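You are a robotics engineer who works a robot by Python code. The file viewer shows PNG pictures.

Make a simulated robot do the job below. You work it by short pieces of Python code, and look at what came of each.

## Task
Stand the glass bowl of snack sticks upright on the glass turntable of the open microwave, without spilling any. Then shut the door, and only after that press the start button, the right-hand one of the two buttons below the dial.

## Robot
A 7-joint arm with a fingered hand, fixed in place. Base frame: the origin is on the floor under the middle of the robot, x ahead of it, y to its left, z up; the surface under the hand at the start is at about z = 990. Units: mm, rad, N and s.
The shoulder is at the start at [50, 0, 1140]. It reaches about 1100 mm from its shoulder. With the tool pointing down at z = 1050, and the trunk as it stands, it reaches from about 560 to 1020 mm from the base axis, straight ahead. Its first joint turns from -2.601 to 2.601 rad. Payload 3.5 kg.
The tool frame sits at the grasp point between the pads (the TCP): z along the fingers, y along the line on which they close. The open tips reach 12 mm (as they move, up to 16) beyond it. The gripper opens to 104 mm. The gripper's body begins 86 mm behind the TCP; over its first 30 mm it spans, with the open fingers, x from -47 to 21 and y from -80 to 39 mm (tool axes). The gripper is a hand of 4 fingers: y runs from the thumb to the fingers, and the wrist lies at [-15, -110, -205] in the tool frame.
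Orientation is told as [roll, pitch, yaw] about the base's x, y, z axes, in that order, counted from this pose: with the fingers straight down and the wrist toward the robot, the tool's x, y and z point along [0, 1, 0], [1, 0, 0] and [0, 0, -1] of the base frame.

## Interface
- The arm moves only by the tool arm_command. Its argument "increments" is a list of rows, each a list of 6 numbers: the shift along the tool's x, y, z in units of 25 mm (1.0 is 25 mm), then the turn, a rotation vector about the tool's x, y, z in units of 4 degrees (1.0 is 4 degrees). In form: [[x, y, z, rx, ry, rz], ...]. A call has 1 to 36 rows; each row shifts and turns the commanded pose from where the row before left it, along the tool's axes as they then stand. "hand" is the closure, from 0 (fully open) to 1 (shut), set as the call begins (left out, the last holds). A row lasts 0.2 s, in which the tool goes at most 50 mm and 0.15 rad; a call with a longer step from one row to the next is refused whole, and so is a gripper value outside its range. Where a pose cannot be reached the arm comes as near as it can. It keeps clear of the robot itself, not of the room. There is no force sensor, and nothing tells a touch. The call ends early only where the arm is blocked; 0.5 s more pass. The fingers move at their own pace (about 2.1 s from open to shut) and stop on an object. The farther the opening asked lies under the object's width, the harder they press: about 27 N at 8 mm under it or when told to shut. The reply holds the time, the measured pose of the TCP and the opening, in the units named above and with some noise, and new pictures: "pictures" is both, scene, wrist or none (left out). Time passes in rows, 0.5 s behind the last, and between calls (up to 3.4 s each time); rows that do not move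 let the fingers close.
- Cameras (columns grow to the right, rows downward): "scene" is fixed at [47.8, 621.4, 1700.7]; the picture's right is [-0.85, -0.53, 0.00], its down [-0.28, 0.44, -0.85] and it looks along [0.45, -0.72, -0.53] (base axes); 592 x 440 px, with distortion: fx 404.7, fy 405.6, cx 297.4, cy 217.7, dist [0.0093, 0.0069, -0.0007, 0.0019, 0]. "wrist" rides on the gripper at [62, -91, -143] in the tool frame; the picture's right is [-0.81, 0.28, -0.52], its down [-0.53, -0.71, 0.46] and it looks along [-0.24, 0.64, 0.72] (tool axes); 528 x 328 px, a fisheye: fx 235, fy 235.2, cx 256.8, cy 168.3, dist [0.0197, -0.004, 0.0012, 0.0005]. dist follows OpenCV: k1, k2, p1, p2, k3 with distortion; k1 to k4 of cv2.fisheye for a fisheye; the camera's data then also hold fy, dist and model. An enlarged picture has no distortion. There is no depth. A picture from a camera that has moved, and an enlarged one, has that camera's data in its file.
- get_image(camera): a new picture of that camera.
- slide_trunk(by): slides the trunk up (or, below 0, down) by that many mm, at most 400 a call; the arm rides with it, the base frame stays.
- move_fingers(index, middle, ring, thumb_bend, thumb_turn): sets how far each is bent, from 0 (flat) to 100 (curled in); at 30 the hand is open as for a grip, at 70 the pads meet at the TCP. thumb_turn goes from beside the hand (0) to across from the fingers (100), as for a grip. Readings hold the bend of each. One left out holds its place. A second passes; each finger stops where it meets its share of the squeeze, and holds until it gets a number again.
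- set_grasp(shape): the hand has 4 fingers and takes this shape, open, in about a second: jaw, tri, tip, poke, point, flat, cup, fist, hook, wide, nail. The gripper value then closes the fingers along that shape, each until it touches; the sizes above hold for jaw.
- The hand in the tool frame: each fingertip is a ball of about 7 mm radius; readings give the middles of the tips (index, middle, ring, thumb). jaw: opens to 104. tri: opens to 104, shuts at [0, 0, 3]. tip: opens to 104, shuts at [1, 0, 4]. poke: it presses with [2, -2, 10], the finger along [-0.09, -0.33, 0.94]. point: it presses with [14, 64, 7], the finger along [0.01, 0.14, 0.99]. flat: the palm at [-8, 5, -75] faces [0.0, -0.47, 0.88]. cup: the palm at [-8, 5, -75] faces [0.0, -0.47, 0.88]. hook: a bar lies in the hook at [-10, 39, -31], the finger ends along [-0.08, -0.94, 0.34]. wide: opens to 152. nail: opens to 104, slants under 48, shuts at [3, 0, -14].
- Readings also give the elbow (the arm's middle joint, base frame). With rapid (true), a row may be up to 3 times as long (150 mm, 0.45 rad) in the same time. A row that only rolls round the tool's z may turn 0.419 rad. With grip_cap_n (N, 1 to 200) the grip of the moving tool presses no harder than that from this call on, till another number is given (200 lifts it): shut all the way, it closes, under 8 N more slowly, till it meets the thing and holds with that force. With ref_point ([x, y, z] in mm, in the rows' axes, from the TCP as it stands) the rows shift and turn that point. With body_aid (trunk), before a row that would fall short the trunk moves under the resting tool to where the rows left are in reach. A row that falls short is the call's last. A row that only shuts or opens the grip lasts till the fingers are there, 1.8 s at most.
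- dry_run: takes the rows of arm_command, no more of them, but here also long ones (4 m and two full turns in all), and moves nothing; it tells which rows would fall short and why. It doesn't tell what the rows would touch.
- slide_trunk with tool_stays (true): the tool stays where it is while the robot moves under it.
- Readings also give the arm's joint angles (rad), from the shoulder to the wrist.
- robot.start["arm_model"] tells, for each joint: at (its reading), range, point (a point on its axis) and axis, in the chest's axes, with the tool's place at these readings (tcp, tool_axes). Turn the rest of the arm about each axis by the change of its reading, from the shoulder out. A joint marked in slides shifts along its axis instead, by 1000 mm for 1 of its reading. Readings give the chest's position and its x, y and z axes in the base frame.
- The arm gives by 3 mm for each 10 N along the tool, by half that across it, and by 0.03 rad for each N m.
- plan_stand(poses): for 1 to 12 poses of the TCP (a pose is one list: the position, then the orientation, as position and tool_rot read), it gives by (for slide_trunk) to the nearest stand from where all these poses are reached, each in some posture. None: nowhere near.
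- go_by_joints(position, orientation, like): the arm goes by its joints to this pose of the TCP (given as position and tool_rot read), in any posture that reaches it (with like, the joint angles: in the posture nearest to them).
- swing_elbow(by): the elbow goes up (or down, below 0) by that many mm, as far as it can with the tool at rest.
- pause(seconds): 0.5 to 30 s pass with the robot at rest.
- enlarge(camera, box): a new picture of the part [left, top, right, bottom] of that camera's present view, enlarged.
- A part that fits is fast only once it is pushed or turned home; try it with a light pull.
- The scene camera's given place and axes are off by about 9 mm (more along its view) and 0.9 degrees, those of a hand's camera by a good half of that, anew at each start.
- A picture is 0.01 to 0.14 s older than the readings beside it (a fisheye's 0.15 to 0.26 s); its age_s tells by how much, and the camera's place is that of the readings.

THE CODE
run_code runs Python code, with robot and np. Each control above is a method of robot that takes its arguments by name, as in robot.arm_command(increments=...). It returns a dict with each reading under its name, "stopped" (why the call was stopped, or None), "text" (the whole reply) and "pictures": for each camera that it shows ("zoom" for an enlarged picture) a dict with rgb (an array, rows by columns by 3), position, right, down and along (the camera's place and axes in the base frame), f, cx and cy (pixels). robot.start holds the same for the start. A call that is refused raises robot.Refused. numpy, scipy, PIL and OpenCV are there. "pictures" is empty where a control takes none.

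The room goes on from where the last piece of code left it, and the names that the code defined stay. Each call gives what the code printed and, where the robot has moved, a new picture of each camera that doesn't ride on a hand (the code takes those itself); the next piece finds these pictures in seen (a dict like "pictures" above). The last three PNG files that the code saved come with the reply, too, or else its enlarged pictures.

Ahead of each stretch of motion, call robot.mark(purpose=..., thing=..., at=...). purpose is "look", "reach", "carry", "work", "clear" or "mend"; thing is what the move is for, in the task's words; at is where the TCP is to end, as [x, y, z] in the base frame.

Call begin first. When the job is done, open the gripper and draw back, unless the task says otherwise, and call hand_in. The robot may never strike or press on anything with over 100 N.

Request:
begin()

```text
The code runs in /workdir/runs/start0.
time_s: 0.0
position: [781.0, -57.4, 1312.7]
tool_rot: [-0.001, 0.0, -0.001]
finger_gap: 103.7
shape: jaw
bend: [30.0, 30.0, 30.0, 30.0, 97.0]
fingertips: [[6.1, 58.2, 3.6], [-10.7, 58.5, 3.3], [-28.0, 59.2, 0.2], [0.1, -58.7, 2.3]]
joint angles: [0.119, 2.114, 0.138, 0.192, 0.072, -1.471, -0.101]
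elbow: [585.7, -62.8, 1466.4]
trunk travel left (down, up): [-625.0, 85.0]
chest position: [0.6, 0.4, 1140.1]
chest axes: [[1.0, 0.0002, 0.0002], [-0.0002, 1.0, -0.0003], [-0.0002, 0.0003, 1.0]]
at 0 s; pictures: scene
```

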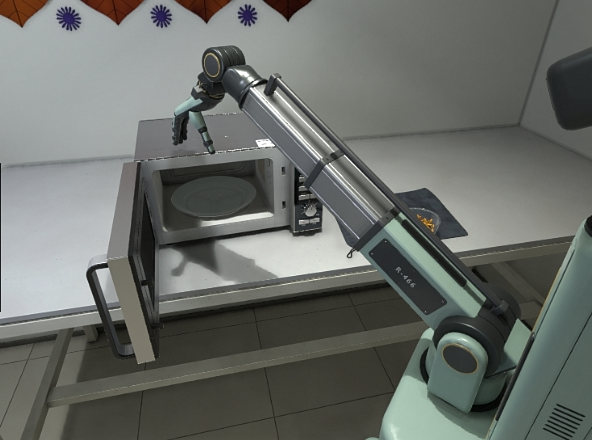

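```python
import json
from PIL import Image
print({k:v for k,v in robot.start.items() if k not in('pictures',)})
for k,v in robot.start['pictures'].items():
    print(k,{a:b for a,b in v.items() if a!='rgb'})
w=robot.get_image(camera='wrist')
print(w['text'])
W0=w['pictures']['wrist']
print({a:b for a,b in W0.items() if a!='rgb'})
Image.fromarray(W0['rgb']).resize((1056,656),Image.LANCZOS).save('w0.png')
z=robot.enlarge(camera='scene',box=[80,100,340,380])
Z0=z['pictures']['zoom']
print({a:b for a,b in Z0.items() if a!='rgb'}, Z0['rgb'].shape)
Image.fromarray(Z0['rgb']).save('z0.png')
z=robot.enlarge(camera='scene',box=[370,170,480,260])
Z1=z['pictures']['zoom']
Image.fromarray(Z1['rgb']).save('z1.png')
```

```text
{'stopped': None, 'text': 'time_s: 0.0\nposition: [781.0, -57.4, 1312.7]\ntool_rot: [-0.001, 0.0, -0.001]\nfinger_gap: 103.7\nshape: jaw\nbend: [30.0, 30.0, 30.0, 30.0, 97.0]\nfingertips: [[6.1, 58.2, 3.6], [-10.7, 58.5, 3.3], [-28.0, 59.2, 0.2], [0.1, -58.7, 2.3]]\njoint angles: [0.119, 2.114, 0.138, 0.192, 0.072, -1.471, -0.101]\nelbow: [585.7, -62.8, 1466.4]\ntrunk travel left (down, up): [-625.0, 85.0]\nchest position: [0.6, 0.4, 1140.1]\nchest axes: [[1.0, 0.0002, 0.0002], [-0.0002, 1.0, -0.0003], [-0.0002, 0.0003, 1.0]]', 'time_s': 0.0, 'position': [781.0, -57.4, 1312.7], 'tool_rot': [-0.001, 0.0, -0.001], 'finger_gap': 103.7, 'shape': 'jaw', 'bend': [30.0, 30.0, 30.0, 30.0, 97.0], 'fingertips': [[6.1, 58.2, 3.6], [-10.7, 58.5, 3.3], [-28.0, 59.2, 0.2], [0.1, -58.7, 2.3]], 'joint angles': [0.119, 2.114, 0.138, 0.192, 0.072, -1.471, -0.101], 'elbow': [585.7, -62.8, 1466.4], 'trunk travel left (down, up)': [-625.0, 85.0], 'chest position': [0.6, 0.4, 1140.1], 'chest axes': [[1.0, 0.0002, 0.0002], [-0.0002, 1.0, -0.0003], [-0.0002, 0.0003, 1.0]], 'arm_model':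 {'at': [0.11798, 2.11394, 0.13771, 0.19286, 0.07138, -1.47166, -0.10175], 'range': [[-2.56563, 2.56563], [0.66323, 2.40855], [0.0, 0.24435], [0.0, 0.24435], [-2.86234, 2.86234], [-2.00713, 2.00713], [-3.00197, 3.00197]], 'point': [[50.2, -0.3, -129.4], [50.3, -0.3, 0.6], [405.5, -42.5, 216.4], [586.4, -64.0, 326.3], [586.4, -64.0, 326.3], [671.4, -74.1, 378.0], [710.5, -74.1, 326.1]], 'axis': [[-0.0002, 0.0003, -1.0], [-0.1178, -0.993, -0.0003], [0.8503, -0.101, 0.5166], [0.8503, -0.101, 0.5166], [0.8503, -0.101, 0.5166], [-0.0809, -0.9948, -0.0614], [0.6016, 0.0004, -0.7988]], 'slides': [False, False, True, True, False, False, False], 'tcp': [781.8, -59.0, 172.7], 'tool_axes': [[-0.0002, 1.0, 0.0003], [1.0, 0.0002, -0.0002], [-0.0002, 0.0003, -1.0]]}}
scene {'position': array([  47.8,  621.4, 1700.7]), 'right': array([-0.8467, -0.5321,  0.    ]), 'down': array([-0.2795,  0.4448, -0.8509]), 'along': array([ 0.4527, -0.7205, -0.5253]), 'f': 404.7, 'cx': 297.4, 'cy': 217.7, 'fy': 405.6, 'dist': array([ 0.0093,  0.0069, -0.0007,  0.0019,  0.    ]), 'model': 'radial', 'age_s': 0.12}
wrist {'position': array([ 690.4,    3.4, 1456.1]), 'right': array([ 0.2734, -0.8101,  0.5187]), 'down': array([-0.7132, -0.5325, -0.4558]), 'along': array([ 0.6454, -0.2454, -0.7234]), 'f': 235.0, 'cx': 256.8, 'cy': 168.3, 'fy': 235.2, 'dist': array([ 0.0197, -0.004 ,  0.0012,  0.0005]), 'model': 'fisheye', 'age_s': 0.226}
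taken
{'position': array([ 690.4,    3.4, 1456.1]), 'right': array([ 0.2734, -0.8101,  0.5187]), 'down': array([-0.7132, -0.5325, -0.4558]), 'along': array([ 0.6454, -0.2454, -0.7234]), 'f': 235.0, 'cx': 256.8, 'cy': 168.3, 'fy': 235.2, 'dist': array([ 0.0197, -0.004 ,  0.0012,  0.0005]), 'model': 'fisheye', 'age_s': 0.226}
{'position': array([  47.8,  621.4, 1700.7]), 'right': array([-0.8467, -0.5321,  0.    ]), 'down': array([-0.2795,  0.4448, -0.8509]), 'along': array([ 0.4527, -0.7205, -0.5253]), 'f': 643.7, 'cx': 434.9, 'cy': 186.5, 'age_s': 0.12} (444, 592, 3)
at 0 s; pictures: w0.png, z0.png, z1.png
```

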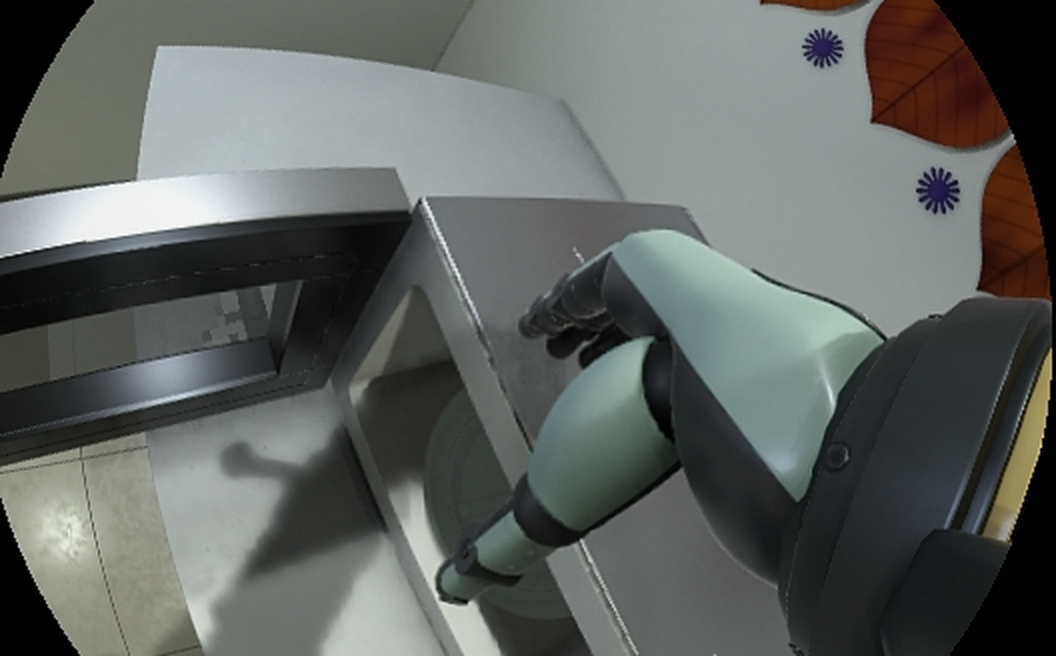

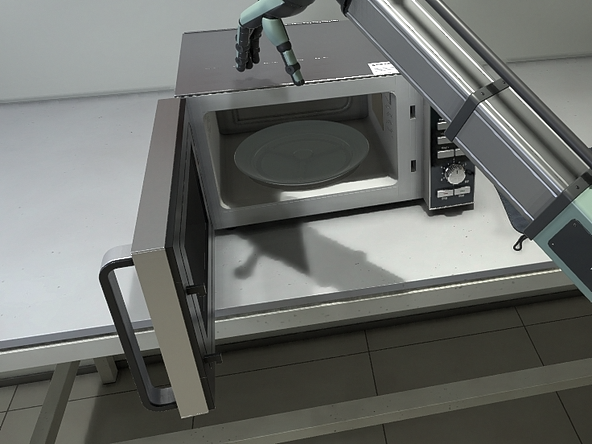

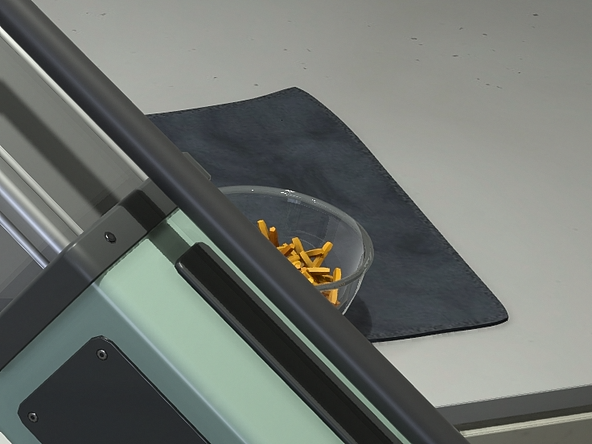

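```python
import cv2
from scipy.spatial.transform import Rotation as Rot
def ray(P,u,v):
    m=P.get('model')
    f=P['f'];fy=P.get('fy',f)
    K=np.array([[f,0,P['cx']],[0,fy,P['cy']],[0,0,1.]])
    pt=np.array([[[u,v]]],float)
    if m=='fisheye':
        xd=(u-P['cx'])/f; yd=(v-P['cy'])/fy
        rd=np.hypot(xd,yd); k=P['dist']; th=rd
        for i in range(30):
            th=rd/(1+k[0]*th**2+k[1]*th**4+k[2]*th**6+k[3]*th**8)
        s=np.sin(th)/max(rd,1e-9)
        d=np.array([xd*s,yd*s,np.cos(th)])
    elif m=='radial':
        x,y=cv2.undistortPoints(pt,K,np.array(P['dist'],float))[0,0]; d=np.array([x,y,1])
    else:
        d=np.array([(u-P['cx'])/f,(v-P['cy'])/fy,1])
    D=d[0]*np.array(P['right'])+d[1]*np.array(P['down'])+d[2]*np.array(P['along'])
    return np.array(P['position'],float),D/np.linalg.norm(D)
def proj(P,X):
    X=np.atleast_2d(np.array(X,float))-np.array(P['position'])
    c=np.stack([X@P['right'],X@P['down'],X@P['along']],1)
    m=P.get('model');f=P['f'];fy=P.get('fy',f)
    if m=='fisheye':
        r=np.hypot(c[:,0],c[:,1]);th=np.arctan2(r,c[:,2]);k=P['dist']
        td=th*(1+k[0]*th**2+k[1]*th**4+k[2]*th**6+k[3]*th**8)
        x=c[:,0]/np.maximum(r,1e-9)*td;y=c[:,1]/np.maximum(r,1e-9)*td
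    else:
        x=c[:,0]/c[:,2];y=c[:,1]/c[:,2]
        if m=='radial':
            k1,k2,p1,p2,k3=P['dist'];r2=x*x+y*y;g=1+k1*r2+k2*r2**2+k3*r2**3
            x,y=x*g+2*p1*x*y+p2*(r2+2*x*x),y*g+p1*(r2+2*y*y)+2*p2*x*y
    return np.stack([f*x+P['cx'],fy*y+P['cy']],1)
def onz(P,u,v,z):
    o,d=ray(P,u,v);return o+d*(z-o[2])/d[2]
def onplane(P,u,v,p0,n):
    o,d=ray(P,u,v);return o+d*((np.array(p0)-o)@n)/(d@n)
def tri(*obs):
    A=np.zeros((3,3));b=np.zeros(3);R=[]
    for P,u,v in obs:
        o,d=ray(P,u,v);M=np.eye(3)-np.outer(d,d);A+=M;b+=M@o;R.append((o,M))
    X=np.linalg.solve(A,b)
    return X,[round(float(np.linalg.norm(M@(X-o))),1) for o,M in R]
def zoom(cam,box,name=None,s=2):
    Z=robot.enlarge(camera=cam,box=box)['pictures']['zoom']
    if name:
        im=Image.fromarray(Z['rgb']); im=im.resize((im.width*s,im.height*s),Image.LANCZOS); im.save(name)
    return Z
np.set_printoptions(precision=1,suppress=True)
S0=robot.start['pictures']['scene']
Za=zoom('scene',[120,100,240,190],'za.png')
Zb=zoom('scene',[230,135,350,245],'zb.png')
Zc=zoom('scene',[70,230,230,370],'zc.png')
for Z in (Za,Zb,Zc): print(Z['f'],Z['cx'],Z['cy'],Z['rgb'].shape)
```

```text
1996.1 875.2 579.1 (444, 592, 3)
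1637.7 326.1 333.7 (444, 592, 3)
1287.1 764.6 -39.3 (444, 592, 3)
at 0 s; pictures: za.png, zb.png, zc.png
```

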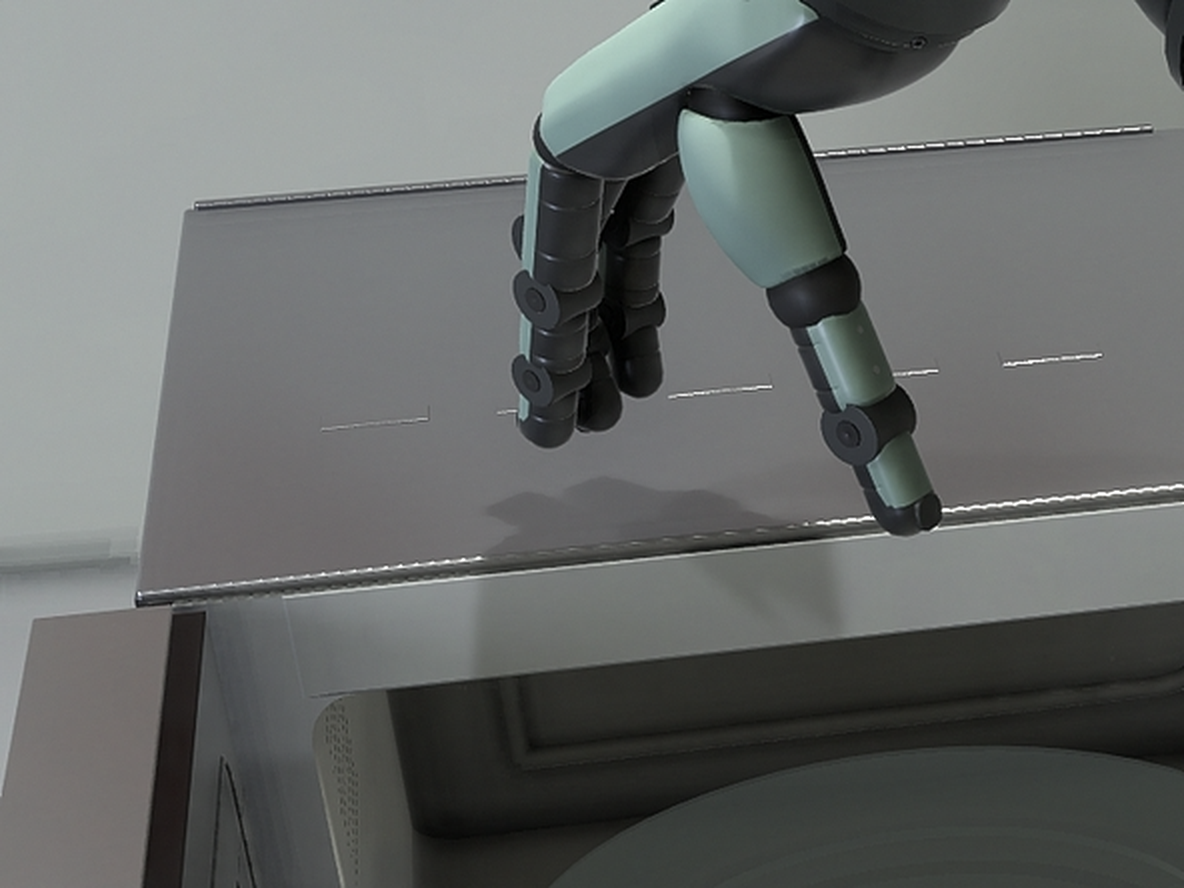

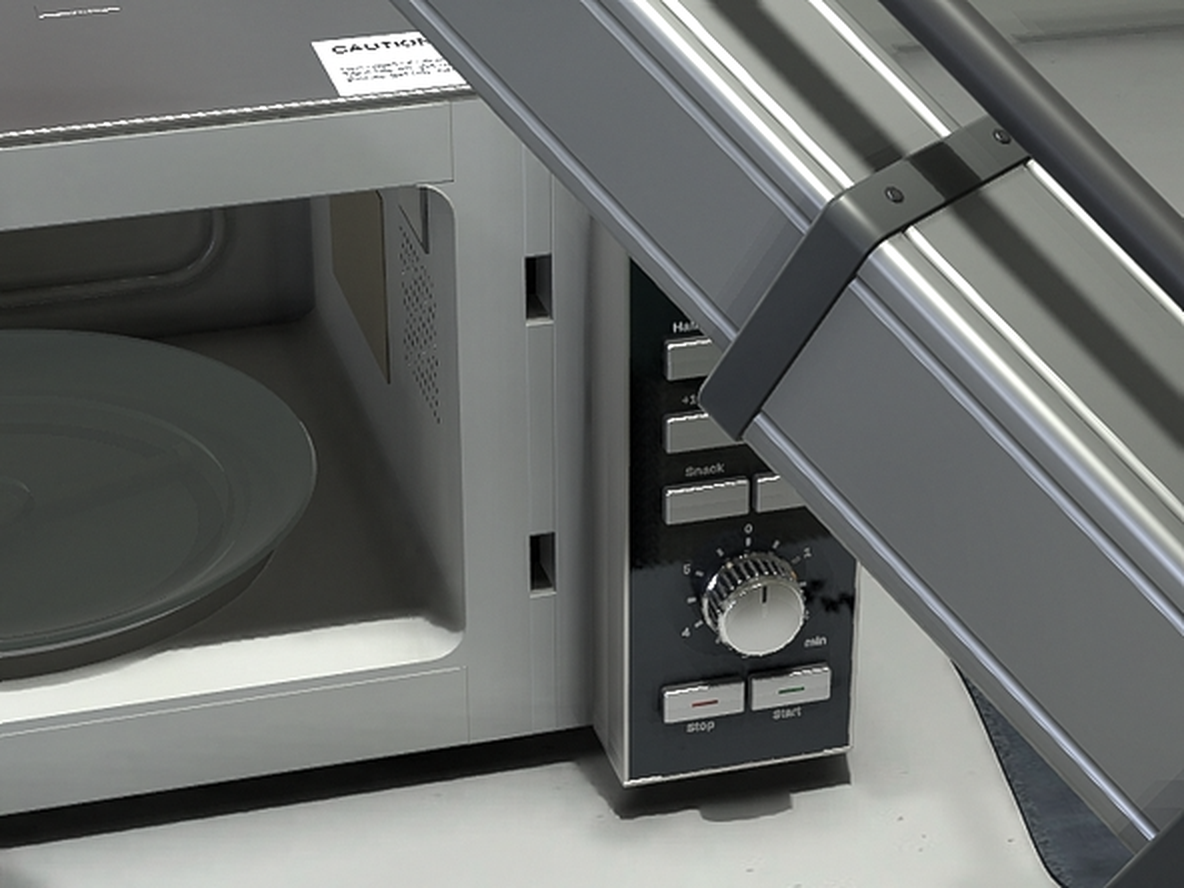

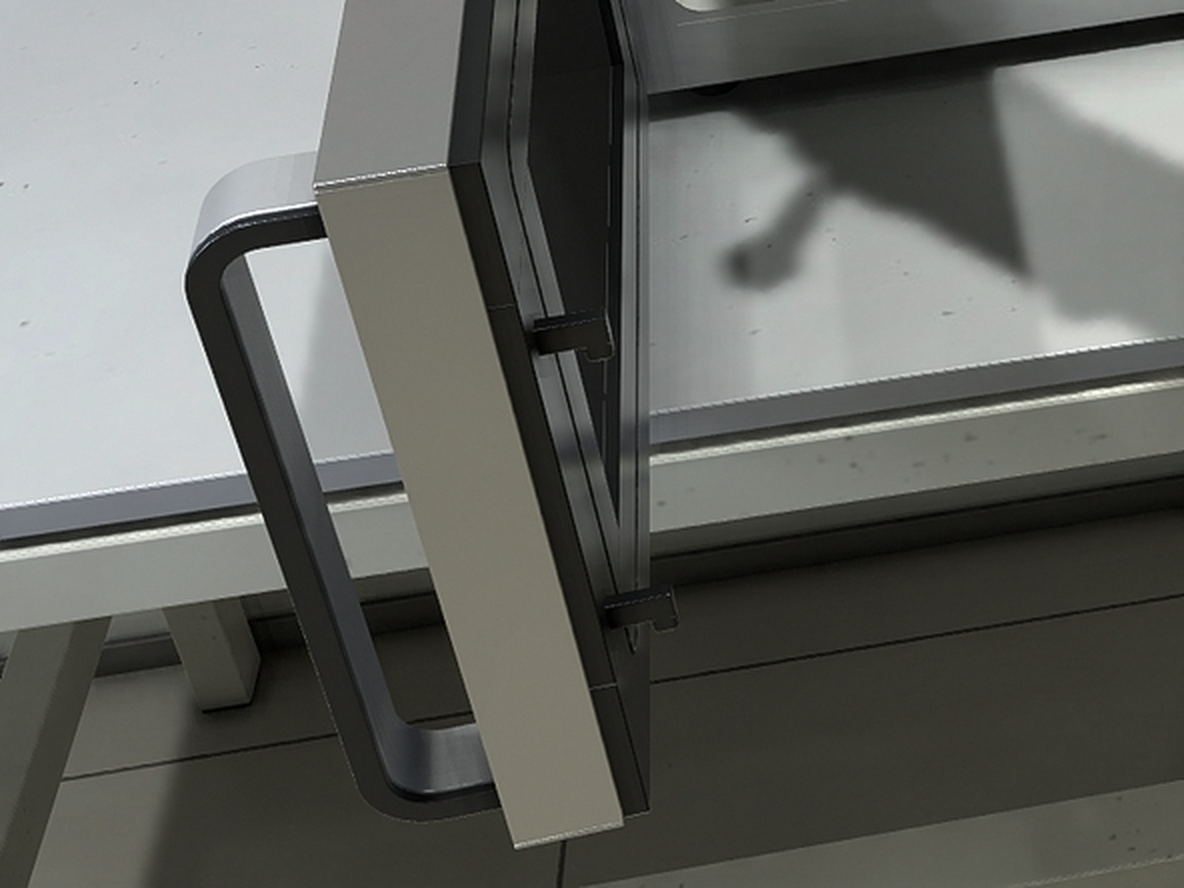

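```python
Wa=zoom('wrist',[140,60,270,160],'wa.png')
Wb=zoom('wrist',[140,150,300,328],'wb.png')
Wc=zoom('wrist',[290,70,390,145],'wc.png')
for Z in (Wa,Wb,Wc): print({a:b for a,b in Z.items() if a!='rgb'},Z['rgb'].shape)
```

```text
{'position': array([ 690.4,    3.4, 1456.1]), 'right': array([ 0.3, -0.8,  0.5]), 'down': array([-0.7, -0.5, -0.5]), 'along': array([ 0.6, -0.2, -0.7]), 'f': 820.0, 'cx': 478.6, 'cy': 500.1, 'age_s': 0.226} (528, 528, 3)
{'position': array([ 690.4,    3.4, 1456.1]), 'right': array([ 0.3, -0.8,  0.5]), 'down': array([-0.7, -0.5, -0.5]), 'along': array([ 0.6, -0.2, -0.7]), 'f': 544.7, 'cx': 380.6, 'cy': 45.8, 'age_s': 0.226} (528, 528, 3)
{'position': array([ 690.4,    3.4, 1456.1]), 'right': array([ 0.3, -0.8,  0.5]), 'down': array([-0.7, -0.5, -0.5]), 'along': array([ 0.6, -0.2, -0.7]), 'f': 990.9, 'cx': -141.3, 'cy': 560.3, 'age_s': 0.226} (528, 528, 3)
at 0 s; pictures: wa.png, wb.png, wc.png
```

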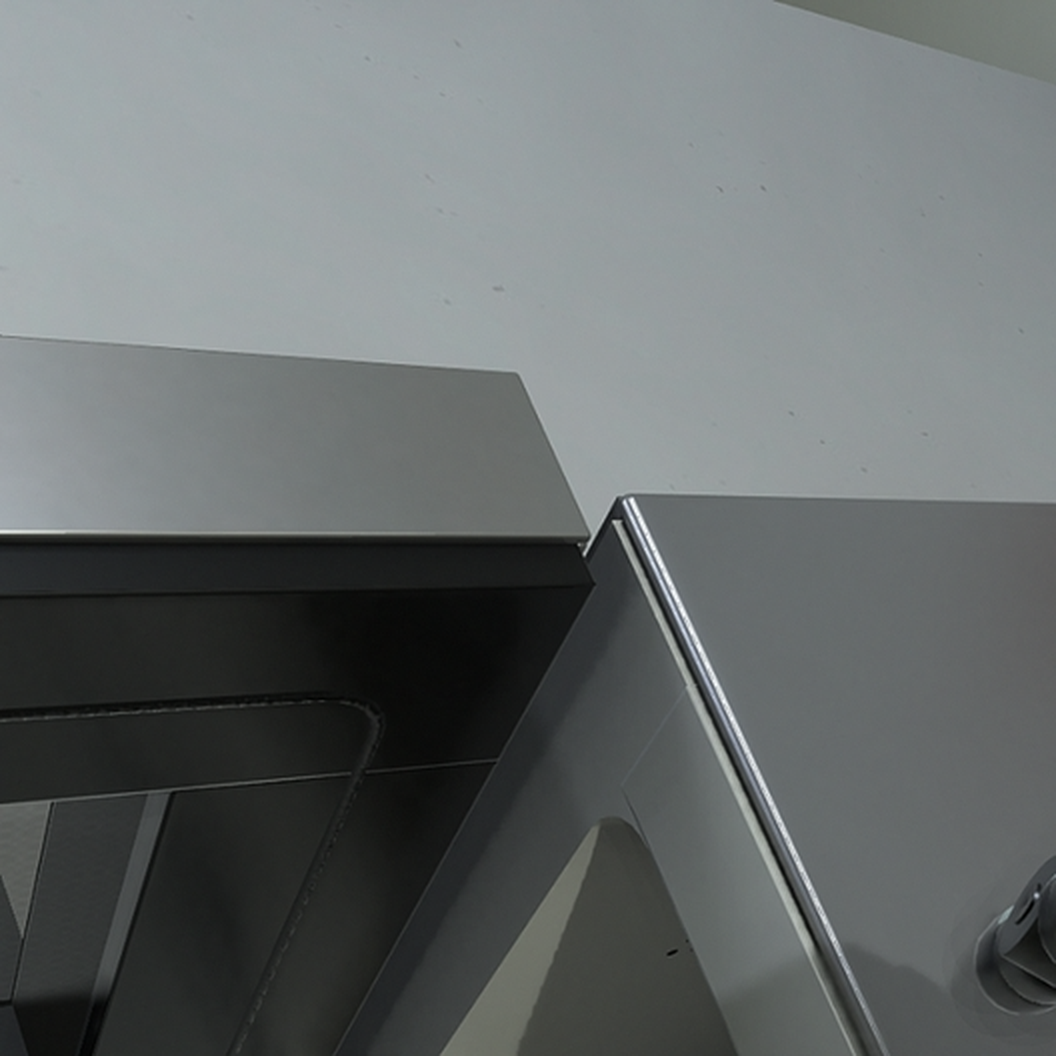

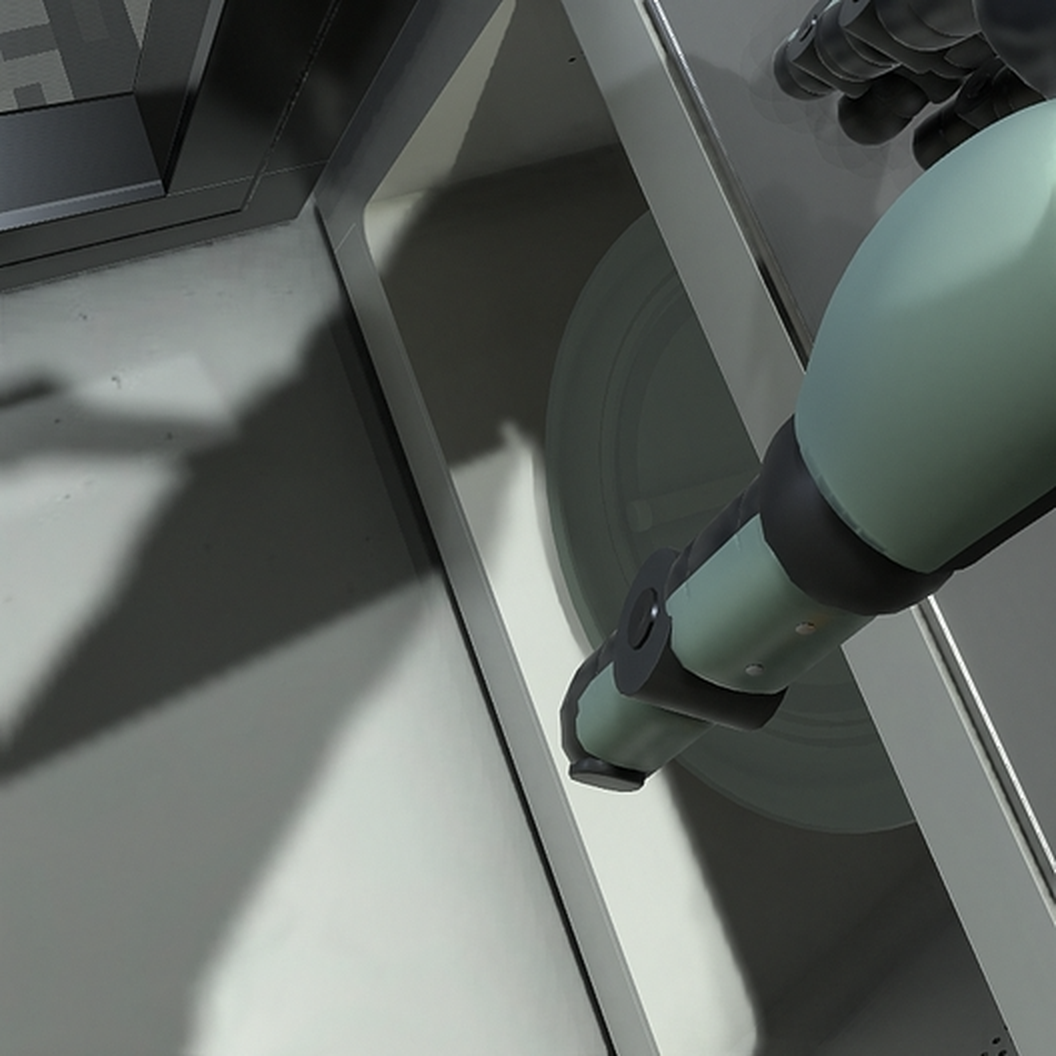

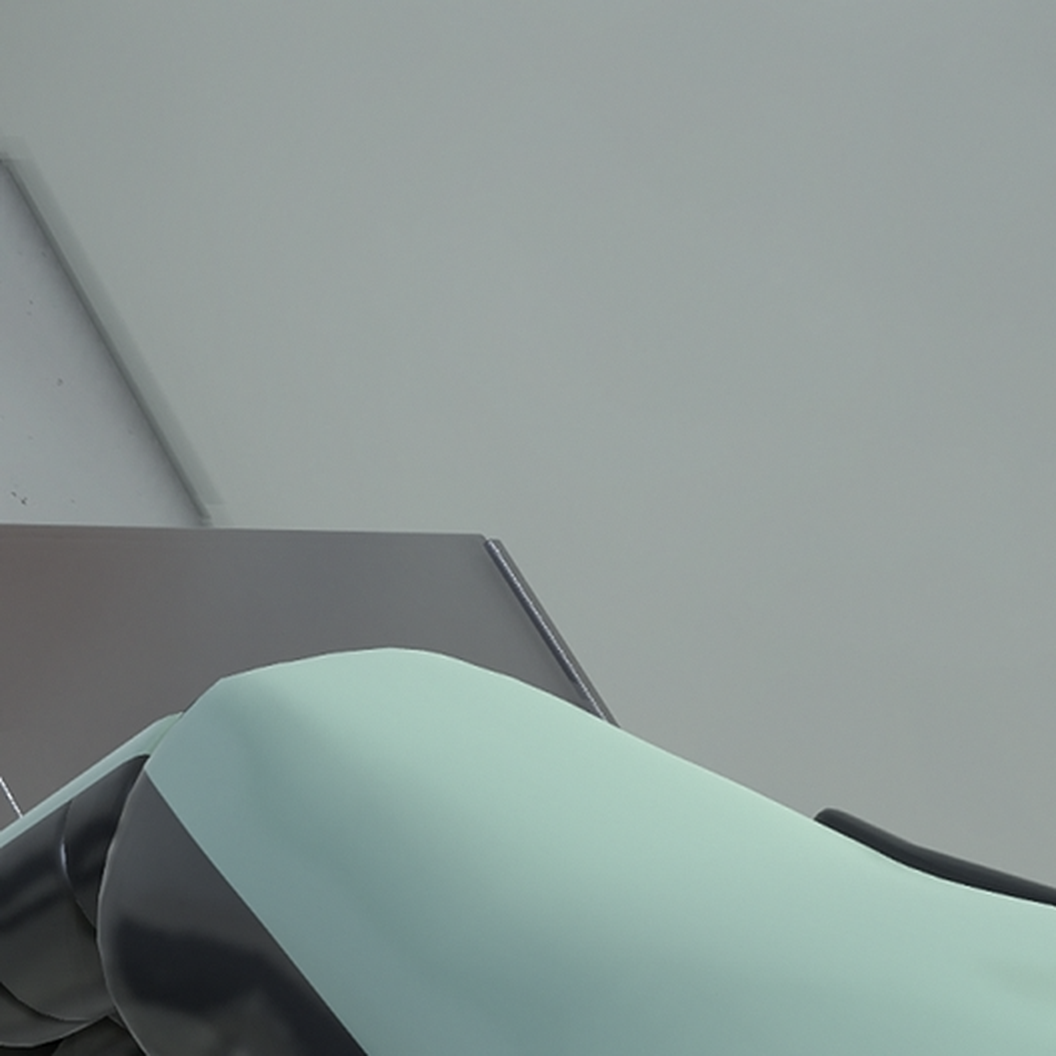

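```python
def h(P,U,V,s=2): return (P,(U+.5)/s-.5,(V+.5)/s-.5)
print('top front left',tri(h(Za,137,596),h(Wa,624,495)))
print('top back left',tri(h(Za,192,208),h(Wc,485,536)))
print('door top hinge outer',tri(h(Za,34,619),h(Wa,518,373)))
print('door top hinge inner',tri(h(Za,172,608),h(Wa,589,540)))
print('door black inner',tri(h(Za,206,612),h(Wa,596,584)))
print('cavity TL seam',tri(h(Za,311,696),h(Wa,622,790)))
print('seam top',tri(h(Za,284,598),h(Wa,692,686)))
R0=np.array([[0,1,0],[1,0,0],[0,0,-1.]]).T
def Rof(rpy): return Rot.from_euler('xyz',rpy).as_matrix()@R0
def tips(r):
    return np.array(r['position'])+np.array(r['fingertips'])@Rof(r['tool_rot']).T
T=tips(robot.start);print(T)
print(proj(Za,T)*2+.5)
print(proj(Wb,T)*2+.5)
print('table edge',[onz(*h(Zc,*p),990) for p in [(0,508),(240,473),(660,413),(1180,337)]])
print('mat', [onz(Z1,*p,992) for p in [(296,88),(508,318),(375,340),(150,115)]])
print('door top free', [onz(*h(Zc,*p),1255) for p in [(314,188),(447,166),(481,162)]])
print('door bot free', [onz(*h(Zc,*p),1002) for p in [(515,848),(623,825),(649,811)]])
print('panel bot', [onz(*h(Zb,*p),1002) for p in [(626,785),(850,750),(594,726),(0,813)]])
```

```text
top front left (array([ 912.8,   28. , 1274.4]), [6.0, 6.0])
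top back left (array([1164. , -193.1, 1271. ]), [5.6, 5.6])
door top hinge outer (array([ 922.4,   52.7, 1274.6]), [6.0, 6.0])
door top hinge inner (array([ 898.7,   28.1, 1274.5]), [6.0, 6.0])
door black inner (array([ 891.9,   23.3, 1273.5]), [5.7, 5.7])
cavity TL seam (array([ 883.6,    2.9, 1244.6]), [5.4, 5.4])
seam top (array([ 887. ,    2.6, 1271.3]), [5.5, 5.5])
[[ 839.2  -51.4 1309.1]
 [ 839.5  -68.2 1309.4]
 [ 840.2  -85.5 1312.5]
 [ 722.3  -57.2 1310.4]]
[[562.8 446. ]
 [609.  424.6]
 [653.  393. ]
 [912.  526.4]]
[[806.1  41.8]
 [873.9  85.3]
 [950.2 121.2]
 [624.6 679.5]]
table edge [array([929.7, 321.9, 990. ]), array([868.6, 261.1, 990. ]), array([756.2, 150.2, 990. ]), array([608.5,   3. , 990. ])]
mat [array([ 365.2, -788. ,  992. ]), array([ 155.9, -548.8,  992. ]), array([ 220.2, -479.6,  992. ]), array([ 444.1, -686.9,  992. ])]
door top free [array([ 646.4,  313.8, 1255. ]), array([ 623.2,  287.1, 1255. ]), array([ 616.5,  280.7, 1255. ])]
door bot free [array([ 624.2,  326.7, 1002. ]), array([ 601.5,  301.6, 1002. ]), array([ 598.6,  293.2, 1002. ])]
panel bot [array([ 613.1, -259. , 1002. ]), array([ 552.3, -326.3, 1002. ]), array([ 646.3, -287.6, 1002. ]), array([ 803.6, -116.7, 1002. ])]
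at 0 s; pictures: none, as the robot has not moved
```

```python
Zd=zoom('scene',[385,190,465,250],'zd.png')
Ze=zoom('scene',[150,35,290,165],'ze.png')
Zf=zoom('scene',[140,150,290,250],'zf.png')
for Z in (Zd,Ze,Zf): print(Z['f'],Z['cx'],Z['cy'],Z['rgb'].shape)
```

```text
3006.2 -648.6 204.5 (444, 592, 3)
1389.8 561.9 624.2 (444, 592, 3)
1596.5 621.1 291.3 (444, 592, 3)
at 0 s; pictures: zd.png, ze.png, zf.png
```

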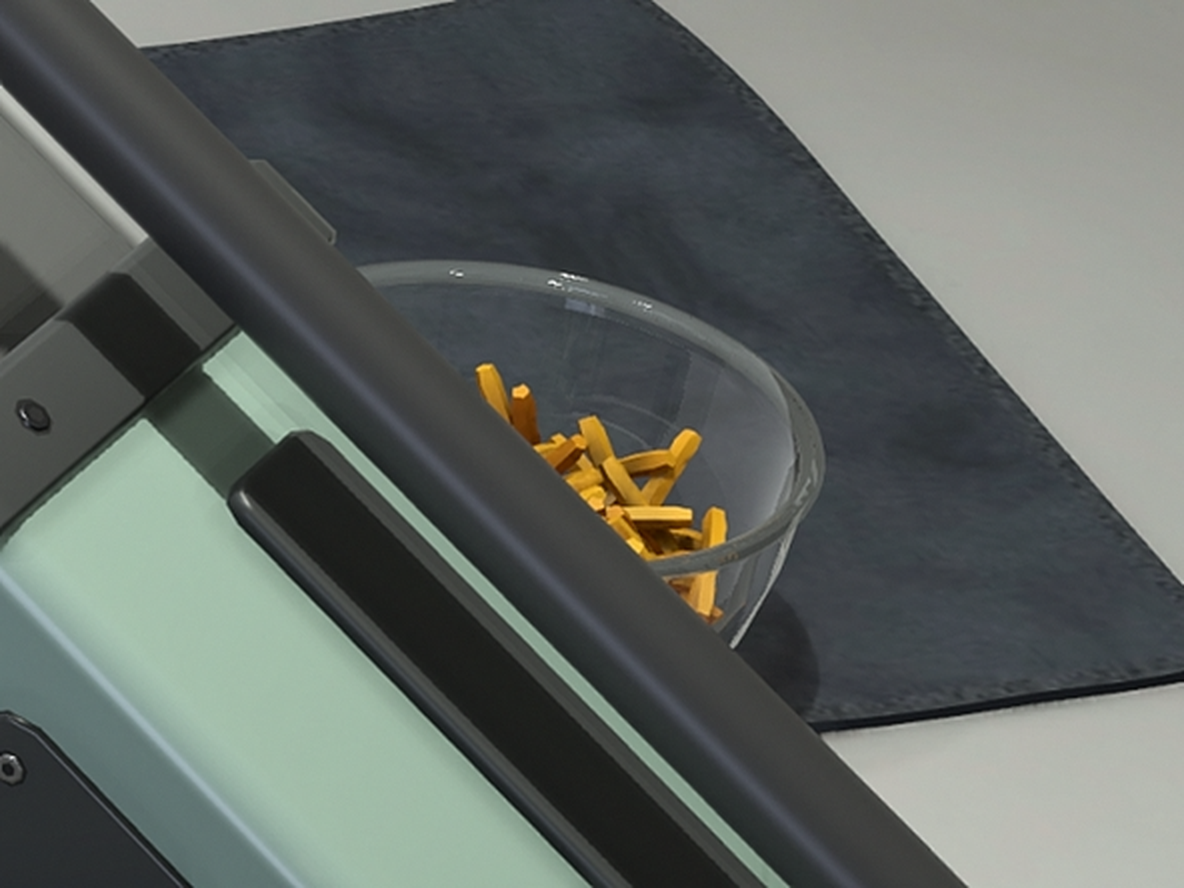

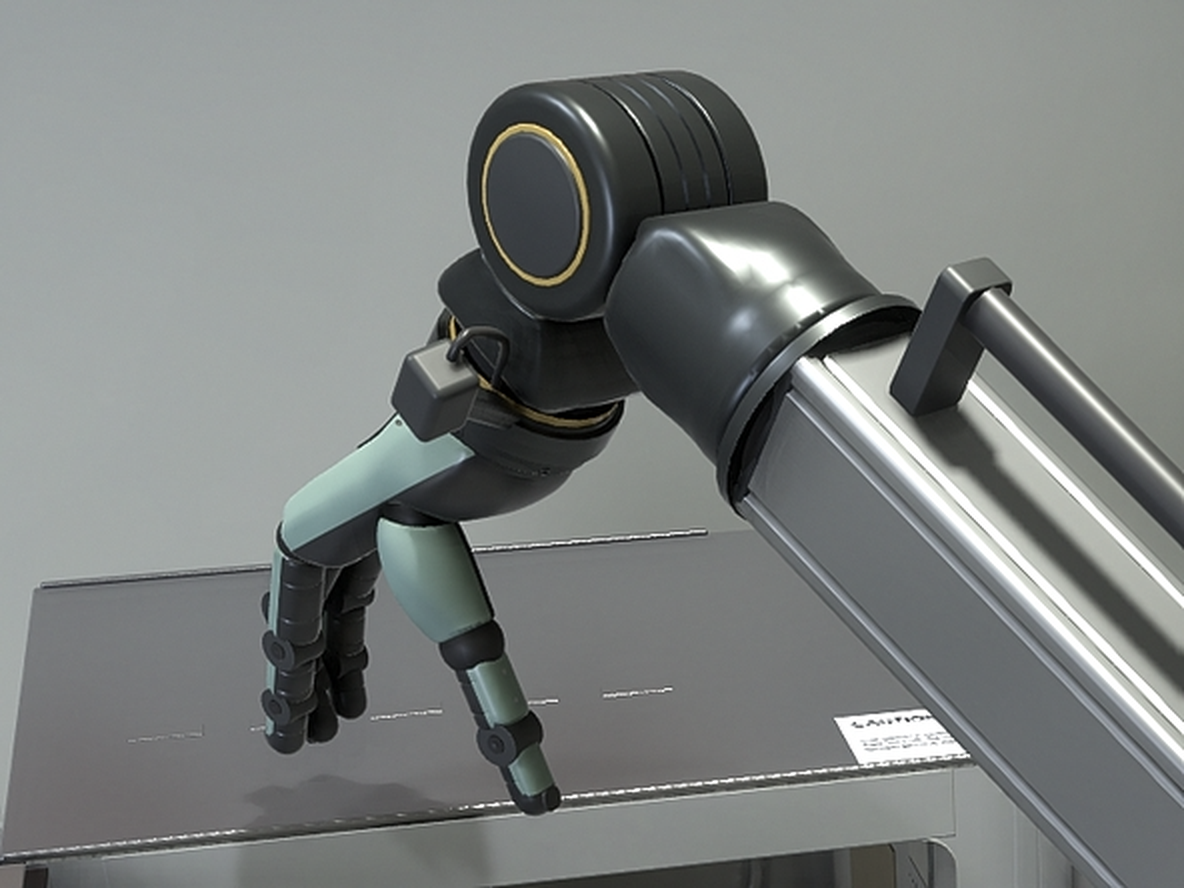

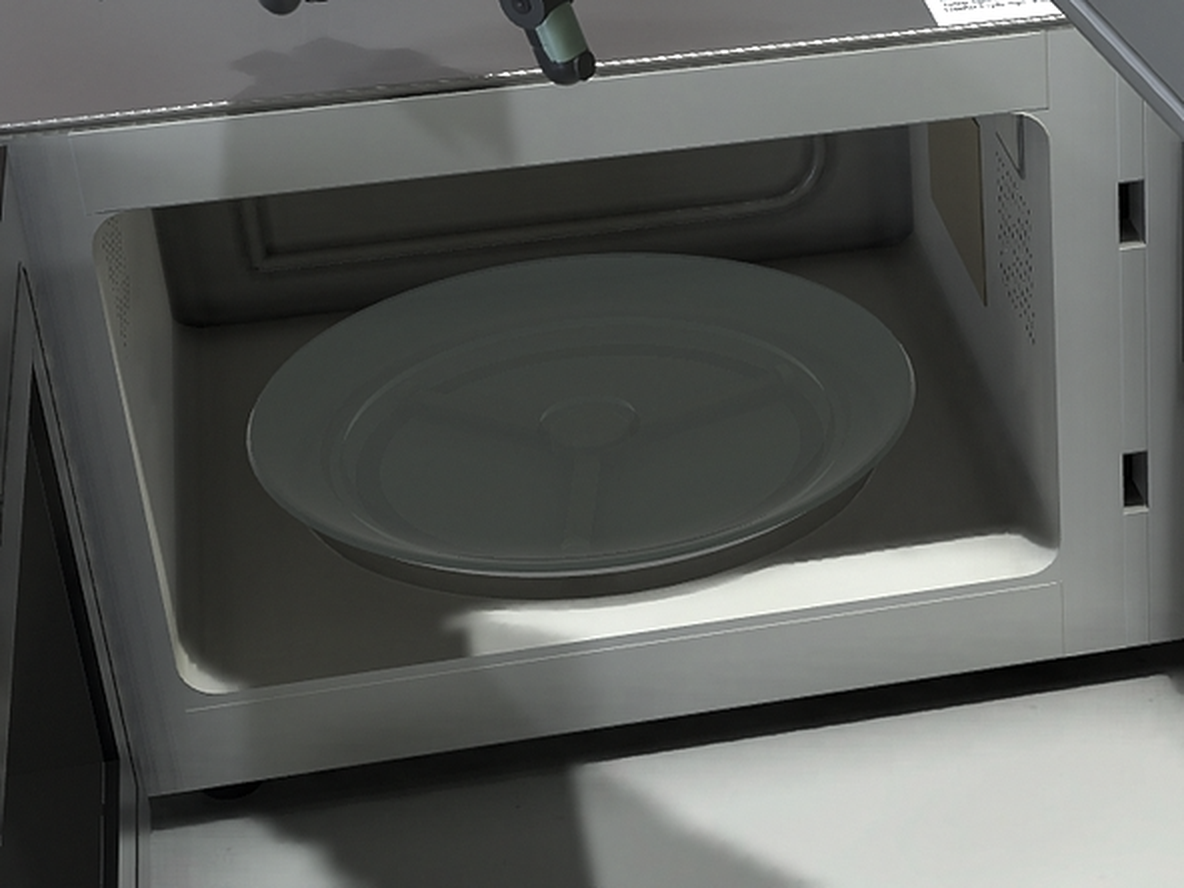

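```python
from scipy.optimize import least_squares
def corr(P,dr,dp=(0,0,0)):
    Q=dict(P);M=Rot.from_rotvec(dr).as_matrix()
    for k in('right','down','along'):Q[k]=M@np.array(P[k])
    Q['position']=np.array(P['position'])+dp
    return Q
obs=np.array([[546,421],[597,404],[638,372],[897,506]])
def res(x):
    Q=corr(Za,x[:3],x[3:]);return np.r_[((proj(Q,T)*2+.5)-obs).ravel()/4,x[:3]/0.009,x[3:]/5]
s=least_squares(res,np.zeros(6));print(s.x[:3]*57.3,s.x[3:],res(s.x))
SC=s.x
def C(P): return corr(P,SC[:3],SC[3:])
def circ(P,pts,z):
    X=np.array([onz(*h(P,*p),z) for p in pts])[:,:2]
    s=least_squares(lambda c:np.linalg.norm(X-c[:2],axis=1)-c[2],[*X.mean(0),70])
    return s.x,np.abs(s.fun).max()
rim=[(360,268),(420,261),(500,263),(580,274),(660,298),(740,338),(795,388),(822,440),(824,475),(805,518),(760,550),(700,571),(660,578)]
for z in(1040,1055,1070,1085): print(z,circ(C(Zd),rim,z))
tt=[(247,440),(262,392),(330,328),(430,281),(530,258),(630,252),(740,262),(840,294),(900,343),(915,390),(890,448),(820,508),(700,556),(560,577),(430,567),(330,535),(268,492)]
for z in(1040,1050,1060,1070): print(z,circ(C(Zf),tt,z))
print('top front left',tri(h(C(Za),137,596),h(Wa,624,495)))
print('top back left',tri(h(C(Za),192,208),h(Wc,485,536)))
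print('cavity TL seam',tri(h(C(Za),311,696),h(Wa,622,790)))
print('cavity BL seam',tri(h(C(Zf),186,712),h(Wb,336,252)))
print('hub roller',tri(h(C(Zf),572,548),h(Wb,640,515)))
print('table edge',[onz(*h(C(Zc),*p),990) for p in [(0,508),(240,473),(660,413),(1180,337)]])
```

```text
[ 0.1  0.3 -0.1] [-1.  -0.3 -1. ] [ 0.5  0.7 -0.7 -0.3  0.1 -0.2  0.1 -0.1  0.1  0.6 -0.1 -0.2 -0.1 -0.2]
1040 (array([ 289.4, -479.5,   62.9]), np.float64(1.0489169732640207))
1055 (array([ 283.9, -454.4,   61.5]), np.float64(1.025066355525091))
1070 (array([ 278.4, -429.4,   60.1]), np.float64(1.0012157368102734))
1085 (array([ 272.9, -404.4,   58.6]), np.float64(0.977365119270722))
1040 (array([ 926.2, -254. ,  142.7]), np.float64(3.3562372472761695))
1050 (array([ 912.8, -240.7,  140.5]), np.float64(3.3053604339292235))
1060 (array([ 899.5, -227.5,  138.3]), np.float64(3.2544836170586677))
1070 (array([ 886.2, -214.2,  136.2]), np.float64(3.203606802519573))
top front left (array([ 913.1,   27.1, 1269.9]), [2.6, 2.6])
top back left (array([1160.1, -192.5, 1268.1]), [1.4, 1.4])
cavity TL seam (array([ 885. ,    1.3, 1238.8]), [2.3, 2.3])
cavity BL seam (array([ 876.8,    4.8, 1042.5]), [6.8, 6.8])
hub roller (array([ 835.3, -148.9, 1048.8]), [1.8, 1.8])
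table edge [array([917.8, 323.8, 990. ]), array([857.5, 263.4, 990. ]), array([746.3, 153.2, 990. ]), array([599.9,   6.6, 990. ])]
at 0 s; pictures: none, as the robot has not moved
```

```python
a=onz(*h(C(Zf),90,213),1239);b=onz(*h(C(Zf),1047,108),1239);print(a,b,np.degrees(np.arctan2(*(a-b)[1::-1])))
a2=onz(*h(C(Zf),186,712),1035);b2=onz(*h(C(Zf),1056,583),1035);print(a2,b2,np.degrees(np.arctan2(*(a2-b2)[1::-1])))
yawM=np.radians(-42);nM=np.array([np.cos(yawM),np.sin(yawM),0]);lM=np.array([-nM[1],nM[0],0]);OM=np.array([885.,1.3,0])
def toM(X): X=np.array(X)-OM;return np.stack([X@nM,X@lM,X[...,2]],-1)
def fromM(m): m=np.array(m,float);return OM+m[...,:1]*nM+m[...,1:2]*lM+m[...,2:3]*np.array([0,0,1.])
for nm,p in dict(TL=(90,213),TR=(1047,108),BL=(186,712),BR=(1056,583),floorL=(230,693),floorR=(1020,578),left=(140,470),right=(1056,350),topL=(150,208),topR=(1000,114),botL=(150,797),botR=(1180,640)).items():
    print(nm,toM(onplane(*h(C(Zf),*p),OM,nM)))
print('panel',[toM(onz(*h(C(Zb),*p),1001)) for p in [(626,785),(850,750),(594,726)]])
print('door',[toM(onz(*h(C(Zc),*p),1269)) for p in [(314,188),(447,166),(481,162)]],[toM(onz(*h(C(Za),*p),1269)) for p in [(34,619),(172,608),(206,612)]])
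print('door bot',[toM(onz(*h(C(Zc),*p),1001)) for p in [(515,848),(623,825),(649,811)]])
print('turntable',toM([899.5,-227.5,1060]),toM([892.8,-220.8,1065]),'bowl',toM([286,-462,1050]),'shoulder',toM([50,0,1140]))
AM=robot.start['arm_model']
def fk(q,chest=(0,0,1140.)):
    Rm=np.eye(3);t=np.zeros(3);pts=[]
    for i in range(7):
        ax=np.array(AM['axis'][i]);p=np.array(AM['point'][i]);d=q[i]-AM['at'][i]
        pts.append(Rm@p+t+chest)
        if AM['slides'][i]: t=t+Rm@ax*1000*d
        else:
            Q=Rot.from_rotvec(ax*d).as_matrix(); t=t+Rm@(p-Q@p); Rm=Rm@Q
    return Rm@np.array(AM['tcp'])+t+chest,Rm@np.array(AM['tool_axes']).T,pts
def ori(yaw,pitch,roll=0):
    # yaw: heading of the hand, pitch: lean of fingers from straight down toward the heading (deg)
    return Rot.from_euler('z',yaw,degrees=True).as_matrix()@Rot.from_euler('x',roll,degrees=True).as_matrix()@Rot.from_euler('y',-pitch,degrees=True).as_matrix()@R0
def rpy(Rm): return Rot.from_matrix(Rm@R0.T).as_euler('xyz').tolist()
WR=np.array([-15,-110,-205.])
def ik(p,Rm,q0,chest=(0,0,1140.)):
    def f(x):
        q=np.r_[x[:2],x[2]/2,x[2]/2,x[3:]];pp,RR,_=fk(q,chest)
        return np.r_[pp-p,200*Rot.from_matrix(RR@Rm.T).as_rotvec()]
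    x=least_squares(f,np.r_[q0[:2],q0[2]+q0[3],q0[4:]]).x
    return np.r_[x[:2],x[2]/2,x[2]/2,x[3:]]
for yaw in(-105,-115,-125,-135):
    Rm=ori(yaw,48);d=np.array([np.cos(np.radians(yaw)),np.sin(np.radians(yaw)),0])
    p=np.array([286,-462,1032.])-50*d
    w=p+Rm@WR
    print(yaw,p,w,toM(w),np.linalg.norm(w-[50,0,1140]),np.round(ik(p,Rm,np.array([.5,1.5,.02,.02,-1.2,-1.5,1.2])),2).tolist(),np.round(ik(p,Rm,np.array([.5,1.5,.02,.02,1.2,-1.5,-1.2])),2).tolist())
```

```text
[ 888.8    1.1 1239. ] [ 669.4 -243.  1239. ] 48.043985530759244
[ 893.7    0.2 1035. ] [ 674.4 -246.1 1035. ] 48.31126996688312
TL [   0.     2.1 1240.3]
TR [   0.  -325.1 1240.4]
BL [   0.     4.3 1039.6]
BR [   0.  -322.8 1040.7]
floorL [   0.   -12.1 1045. ]
floorR [   0.  -308.6 1045.4]
left [   0.     3.  1141.7]
right [   0.  -325.6 1142.8]
topL [   0.   -17.  1239.8]
topR [   0.  -307.9 1240.1]
botL [   0.    22.9 1004.9]
botR [   0.  -372.7 1005.6]
panel [array([ -36.9, -377.7, 1001. ]), array([ -36.9, -468. , 1001. ]), array([   6.4, -376.7, 1001. ])]
door [array([-415.2,   63. , 1269. ]), array([-414.5,   29.1, 1269. ]), array([-415.1,   20.2, 1269. ])] [array([   2.8,   65.5, 1269. ]), array([   0.6,   31.4, 1269. ]), array([  -4.4,   22.8, 1269. ])]
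door bot [array([-417.7,   63.2, 1001. ]), array([-417.8,   29.6, 1001. ]), array([-414.3,   21.4, 1001. ])]
turntable [ 163.9 -160.3 1060. ] [ 154.4 -159.8 1065. ] bowl [-135.1 -745.1 1050. ] shoulder [-619.7 -559.7 1140. ]
-105 [ 298.9 -413.7 1032. ] [ 342.9 -191.6 1087.4] [-273.8 -506.  1087.4] 353.93896114649516 [0.58, 1.42, -0.02, -0.02, -1.53, -1.25, 1.7] [0.58, 1.42, -0.02, -0.02, 1.61, 1.25, -1.44]
-115 [ 307.1 -416.7 1032. ] [ 389.  -205.6 1087.4] [-230.2 -485.6 1087.4] 399.9504521486 [0.54, 1.44, -0.0, -0.0, -1.5, -1.45, 1.7] [0.54, 1.44, -0.0, -0.0, 1.64, 1.45, -1.45]
-125 [ 314.7 -421.  1032. ] [ 432.  -227.4 1087.4] [-183.7 -473.  1087.4] 447.62690210650516 [0.54, 1.45, 0.02, 0.02, -1.48, -1.63, 1.7] [0.54, 1.45, 0.02, 0.02, 1.67, 1.64, -1.45]
-135 [ 321.4 -426.6 1032. ] [ 470.5 -256.3 1087.4] [-135.7 -468.8 1087.4] 495.2508501592201 [0.55, 1.46, 0.05, 0.05, -1.46, -1.8, 1.7] [0.55, 1.46, 0.05, 0.05, 1.69, -4.48, -1.44]
at 0 s; pictures: none, as the robot has not moved
```

```python
from scipy.interpolate import CubicSpline, PchipInterpolator
CMD=[np.array([781.3,-57.6,1312.7]),R0.copy()]
def rows_of(poses,start=None):
    p,Rm=start or CMD;rows=[]
    for p2,R2 in poses:
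        rows.append(np.r_[Rm.T@(p2-p)/25,np.degrees(Rot.from_matrix(Rm.T@R2).as_rotvec())/4].tolist());p,Rm=p2,R2
    return rows
def bez(ctrl,t):
    c=np.array(ctrl,float)
    while len(c)>1:c=(1-t)*c[:-1]+t*c[1:]
    return c[0]
def ease(N,a=0.25,b=0.3):
    t=(np.arange(N)+.5)/N;v=np.minimum(1,np.minimum(np.sin(np.pi/2*np.clip(t/max(a,1e-6),0,1)),np.sin(np.pi/2*np.clip((1-t)/max(b,1e-6),0,1))))
    return np.cumsum(v)/v.sum()
def sample(fun,N,a=.25,b=.3,wrot=250):
    ts=np.linspace(0,1,400);P=[fun(t) for t in ts]
    ds=[np.hypot(np.linalg.norm(P[i+1][0]-P[i][0]),wrot*Rot.from_matrix(P[i][1].T@P[i+1][1]).magnitude()) for i in range(399)]
    S=np.r_[0,np.cumsum(ds)];return [fun(t) for t in np.interp(ease(N,a,b)*S[-1],S,ts)]
def pose(v): return np.array(v[:3],float),ori(*v[3:])
def handpts(gap):
    g=gap/2+7;L=[]
    for x in(6,-11,-28):
        for t in np.linspace(0,1,6):L.append([x,g+(36-g)*t+8*np.sin(np.pi*t),4-92*t,8+3*t])
        L.append([x,10,-110,14]);L.append([x,-20,-125,16])
    for t in np.linspace(0,1,6):L.append([0,-g+(g-35)*t,3-90*t,8+10*t])
    L+= [[-15,-55,-130,38],[-15,-71,-153,44],[-15,-110,-205,65],[66,-99,-152,24]]
    return np.array(L,float)
BOX={'top':([0,-468,1240],[340,30,1271]),'floor':([0,-468,990],[340,30,1045]),'left':([0,3,990],[340,30,1271]),'right':([0,-468,990],[340,-325,1271]),'back':([310,-468,990],[340,30,1271]),'panel':([-45,-468,990],[0,-377,1271]),'dial':([-65,-440,1050],[0,-405,1090]),'door':([-418,20,1000],[0,65,1271]),'hooks':([-405,-5,1040],[-385,20,1220]),'handle':([-400,65,1020],[-350,110,1250]),'table':([-235,-1500,940],[500,900,993])}
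def clear(poses,gap,extra=None,skip=(),chest=1140):
    H=handpts(gap)
    if extra is not None:H=np.r_[H,extra]
    out={}
    for i,(p,Rm) in enumerate(poses):
        X=p+H[:,:3]@Rm.T;r=H[:,3]
        w=p+Rm@WR;sh=np.array([50,0,chest]);u=(w-sh)/np.linalg.norm(w-sh)
        B=np.array([sh+(w-sh-u*90)*t for t in np.linspace(0,1,14)])
        X=toM(np.r_[X,B]);r=np.r_[r,np.full(14,62)]
        for k,(lo,hi) in BOX.items():
            if k in skip:continue
            d=np.linalg.norm(np.maximum(0,np.maximum(np.array(lo)-X,X-np.array(hi))),axis=1)-r
            if k not in out or d.min()<out[k][0]:out[k]=(round(float(d.min())),i,int(d.argmin()))
    return out
def report(poses,gap,**k):
    r=np.array(rows_of(poses));ch=k.get('chest',1140)
    print('n',len(r),'max step',round(np.linalg.norm(r[:,:3],axis=1).max()*25,1),'max turn',round(np.radians(np.linalg.norm(r[:,3:],axis=1).max()*4),3))
    d=[np.linalg.norm(p+Rm@WR-[50,0,ch]) for p,Rm in poses];print('boom',round(min(d)),round(max(d)))
    print(clear(poses,gap,**k))
    print(robot.dry_run(increments=r.tolist())['text'])
LOG=[]
def go(poses,**k):
    r=robot.arm_command(increments=rows_of(poses),**k)
    tgt=poses[-1];CMD[0],CMD[1]=tgt[0].copy(),tgt[1].copy()
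    print(r['text']);print('stopped',r['stopped'],'err',np.array(r['position'])-tgt[0],np.degrees(Rot.from_matrix(Rof(r['tool_rot'])@tgt[1].T).as_rotvec()))
    LOG.append(r);return r
pre=[358,-340,1110,-120,48]
ctrl=[[*CMD[0],0,0],[640,10,1320,-35,10],[470,-150,1210,-100,42],pre]
P1=sample(lambda t:pose(bez(ctrl,t)),24)
report(P1,45)
```

```text
n 24 max step 34.8 max turn 0.138
boom 427 726
{'top': (30, 0, 16), 'floor': (141, 23, 33), 'left': (95, 0, 0), 'right': (112, 23, 33), 'back': (303, 0, 17), 'panel': (67, 23, 33), 'dial': (62, 23, 33), 'door': (109, 0, 0), 'hooks': (204, 13, 32), 'handle': (238, 9, 33), 'table': (85, 23, 24)}
every row is in reach
fingertips at the last pose, as now bent (base frame): [[343.0, -379.0, 1151.0], [328.0, -372.0, 1151.0], [314.0, -361.0, 1153.0], [377.0, -308.0, 1064.0]]
at 0 s; pictures: scene
```

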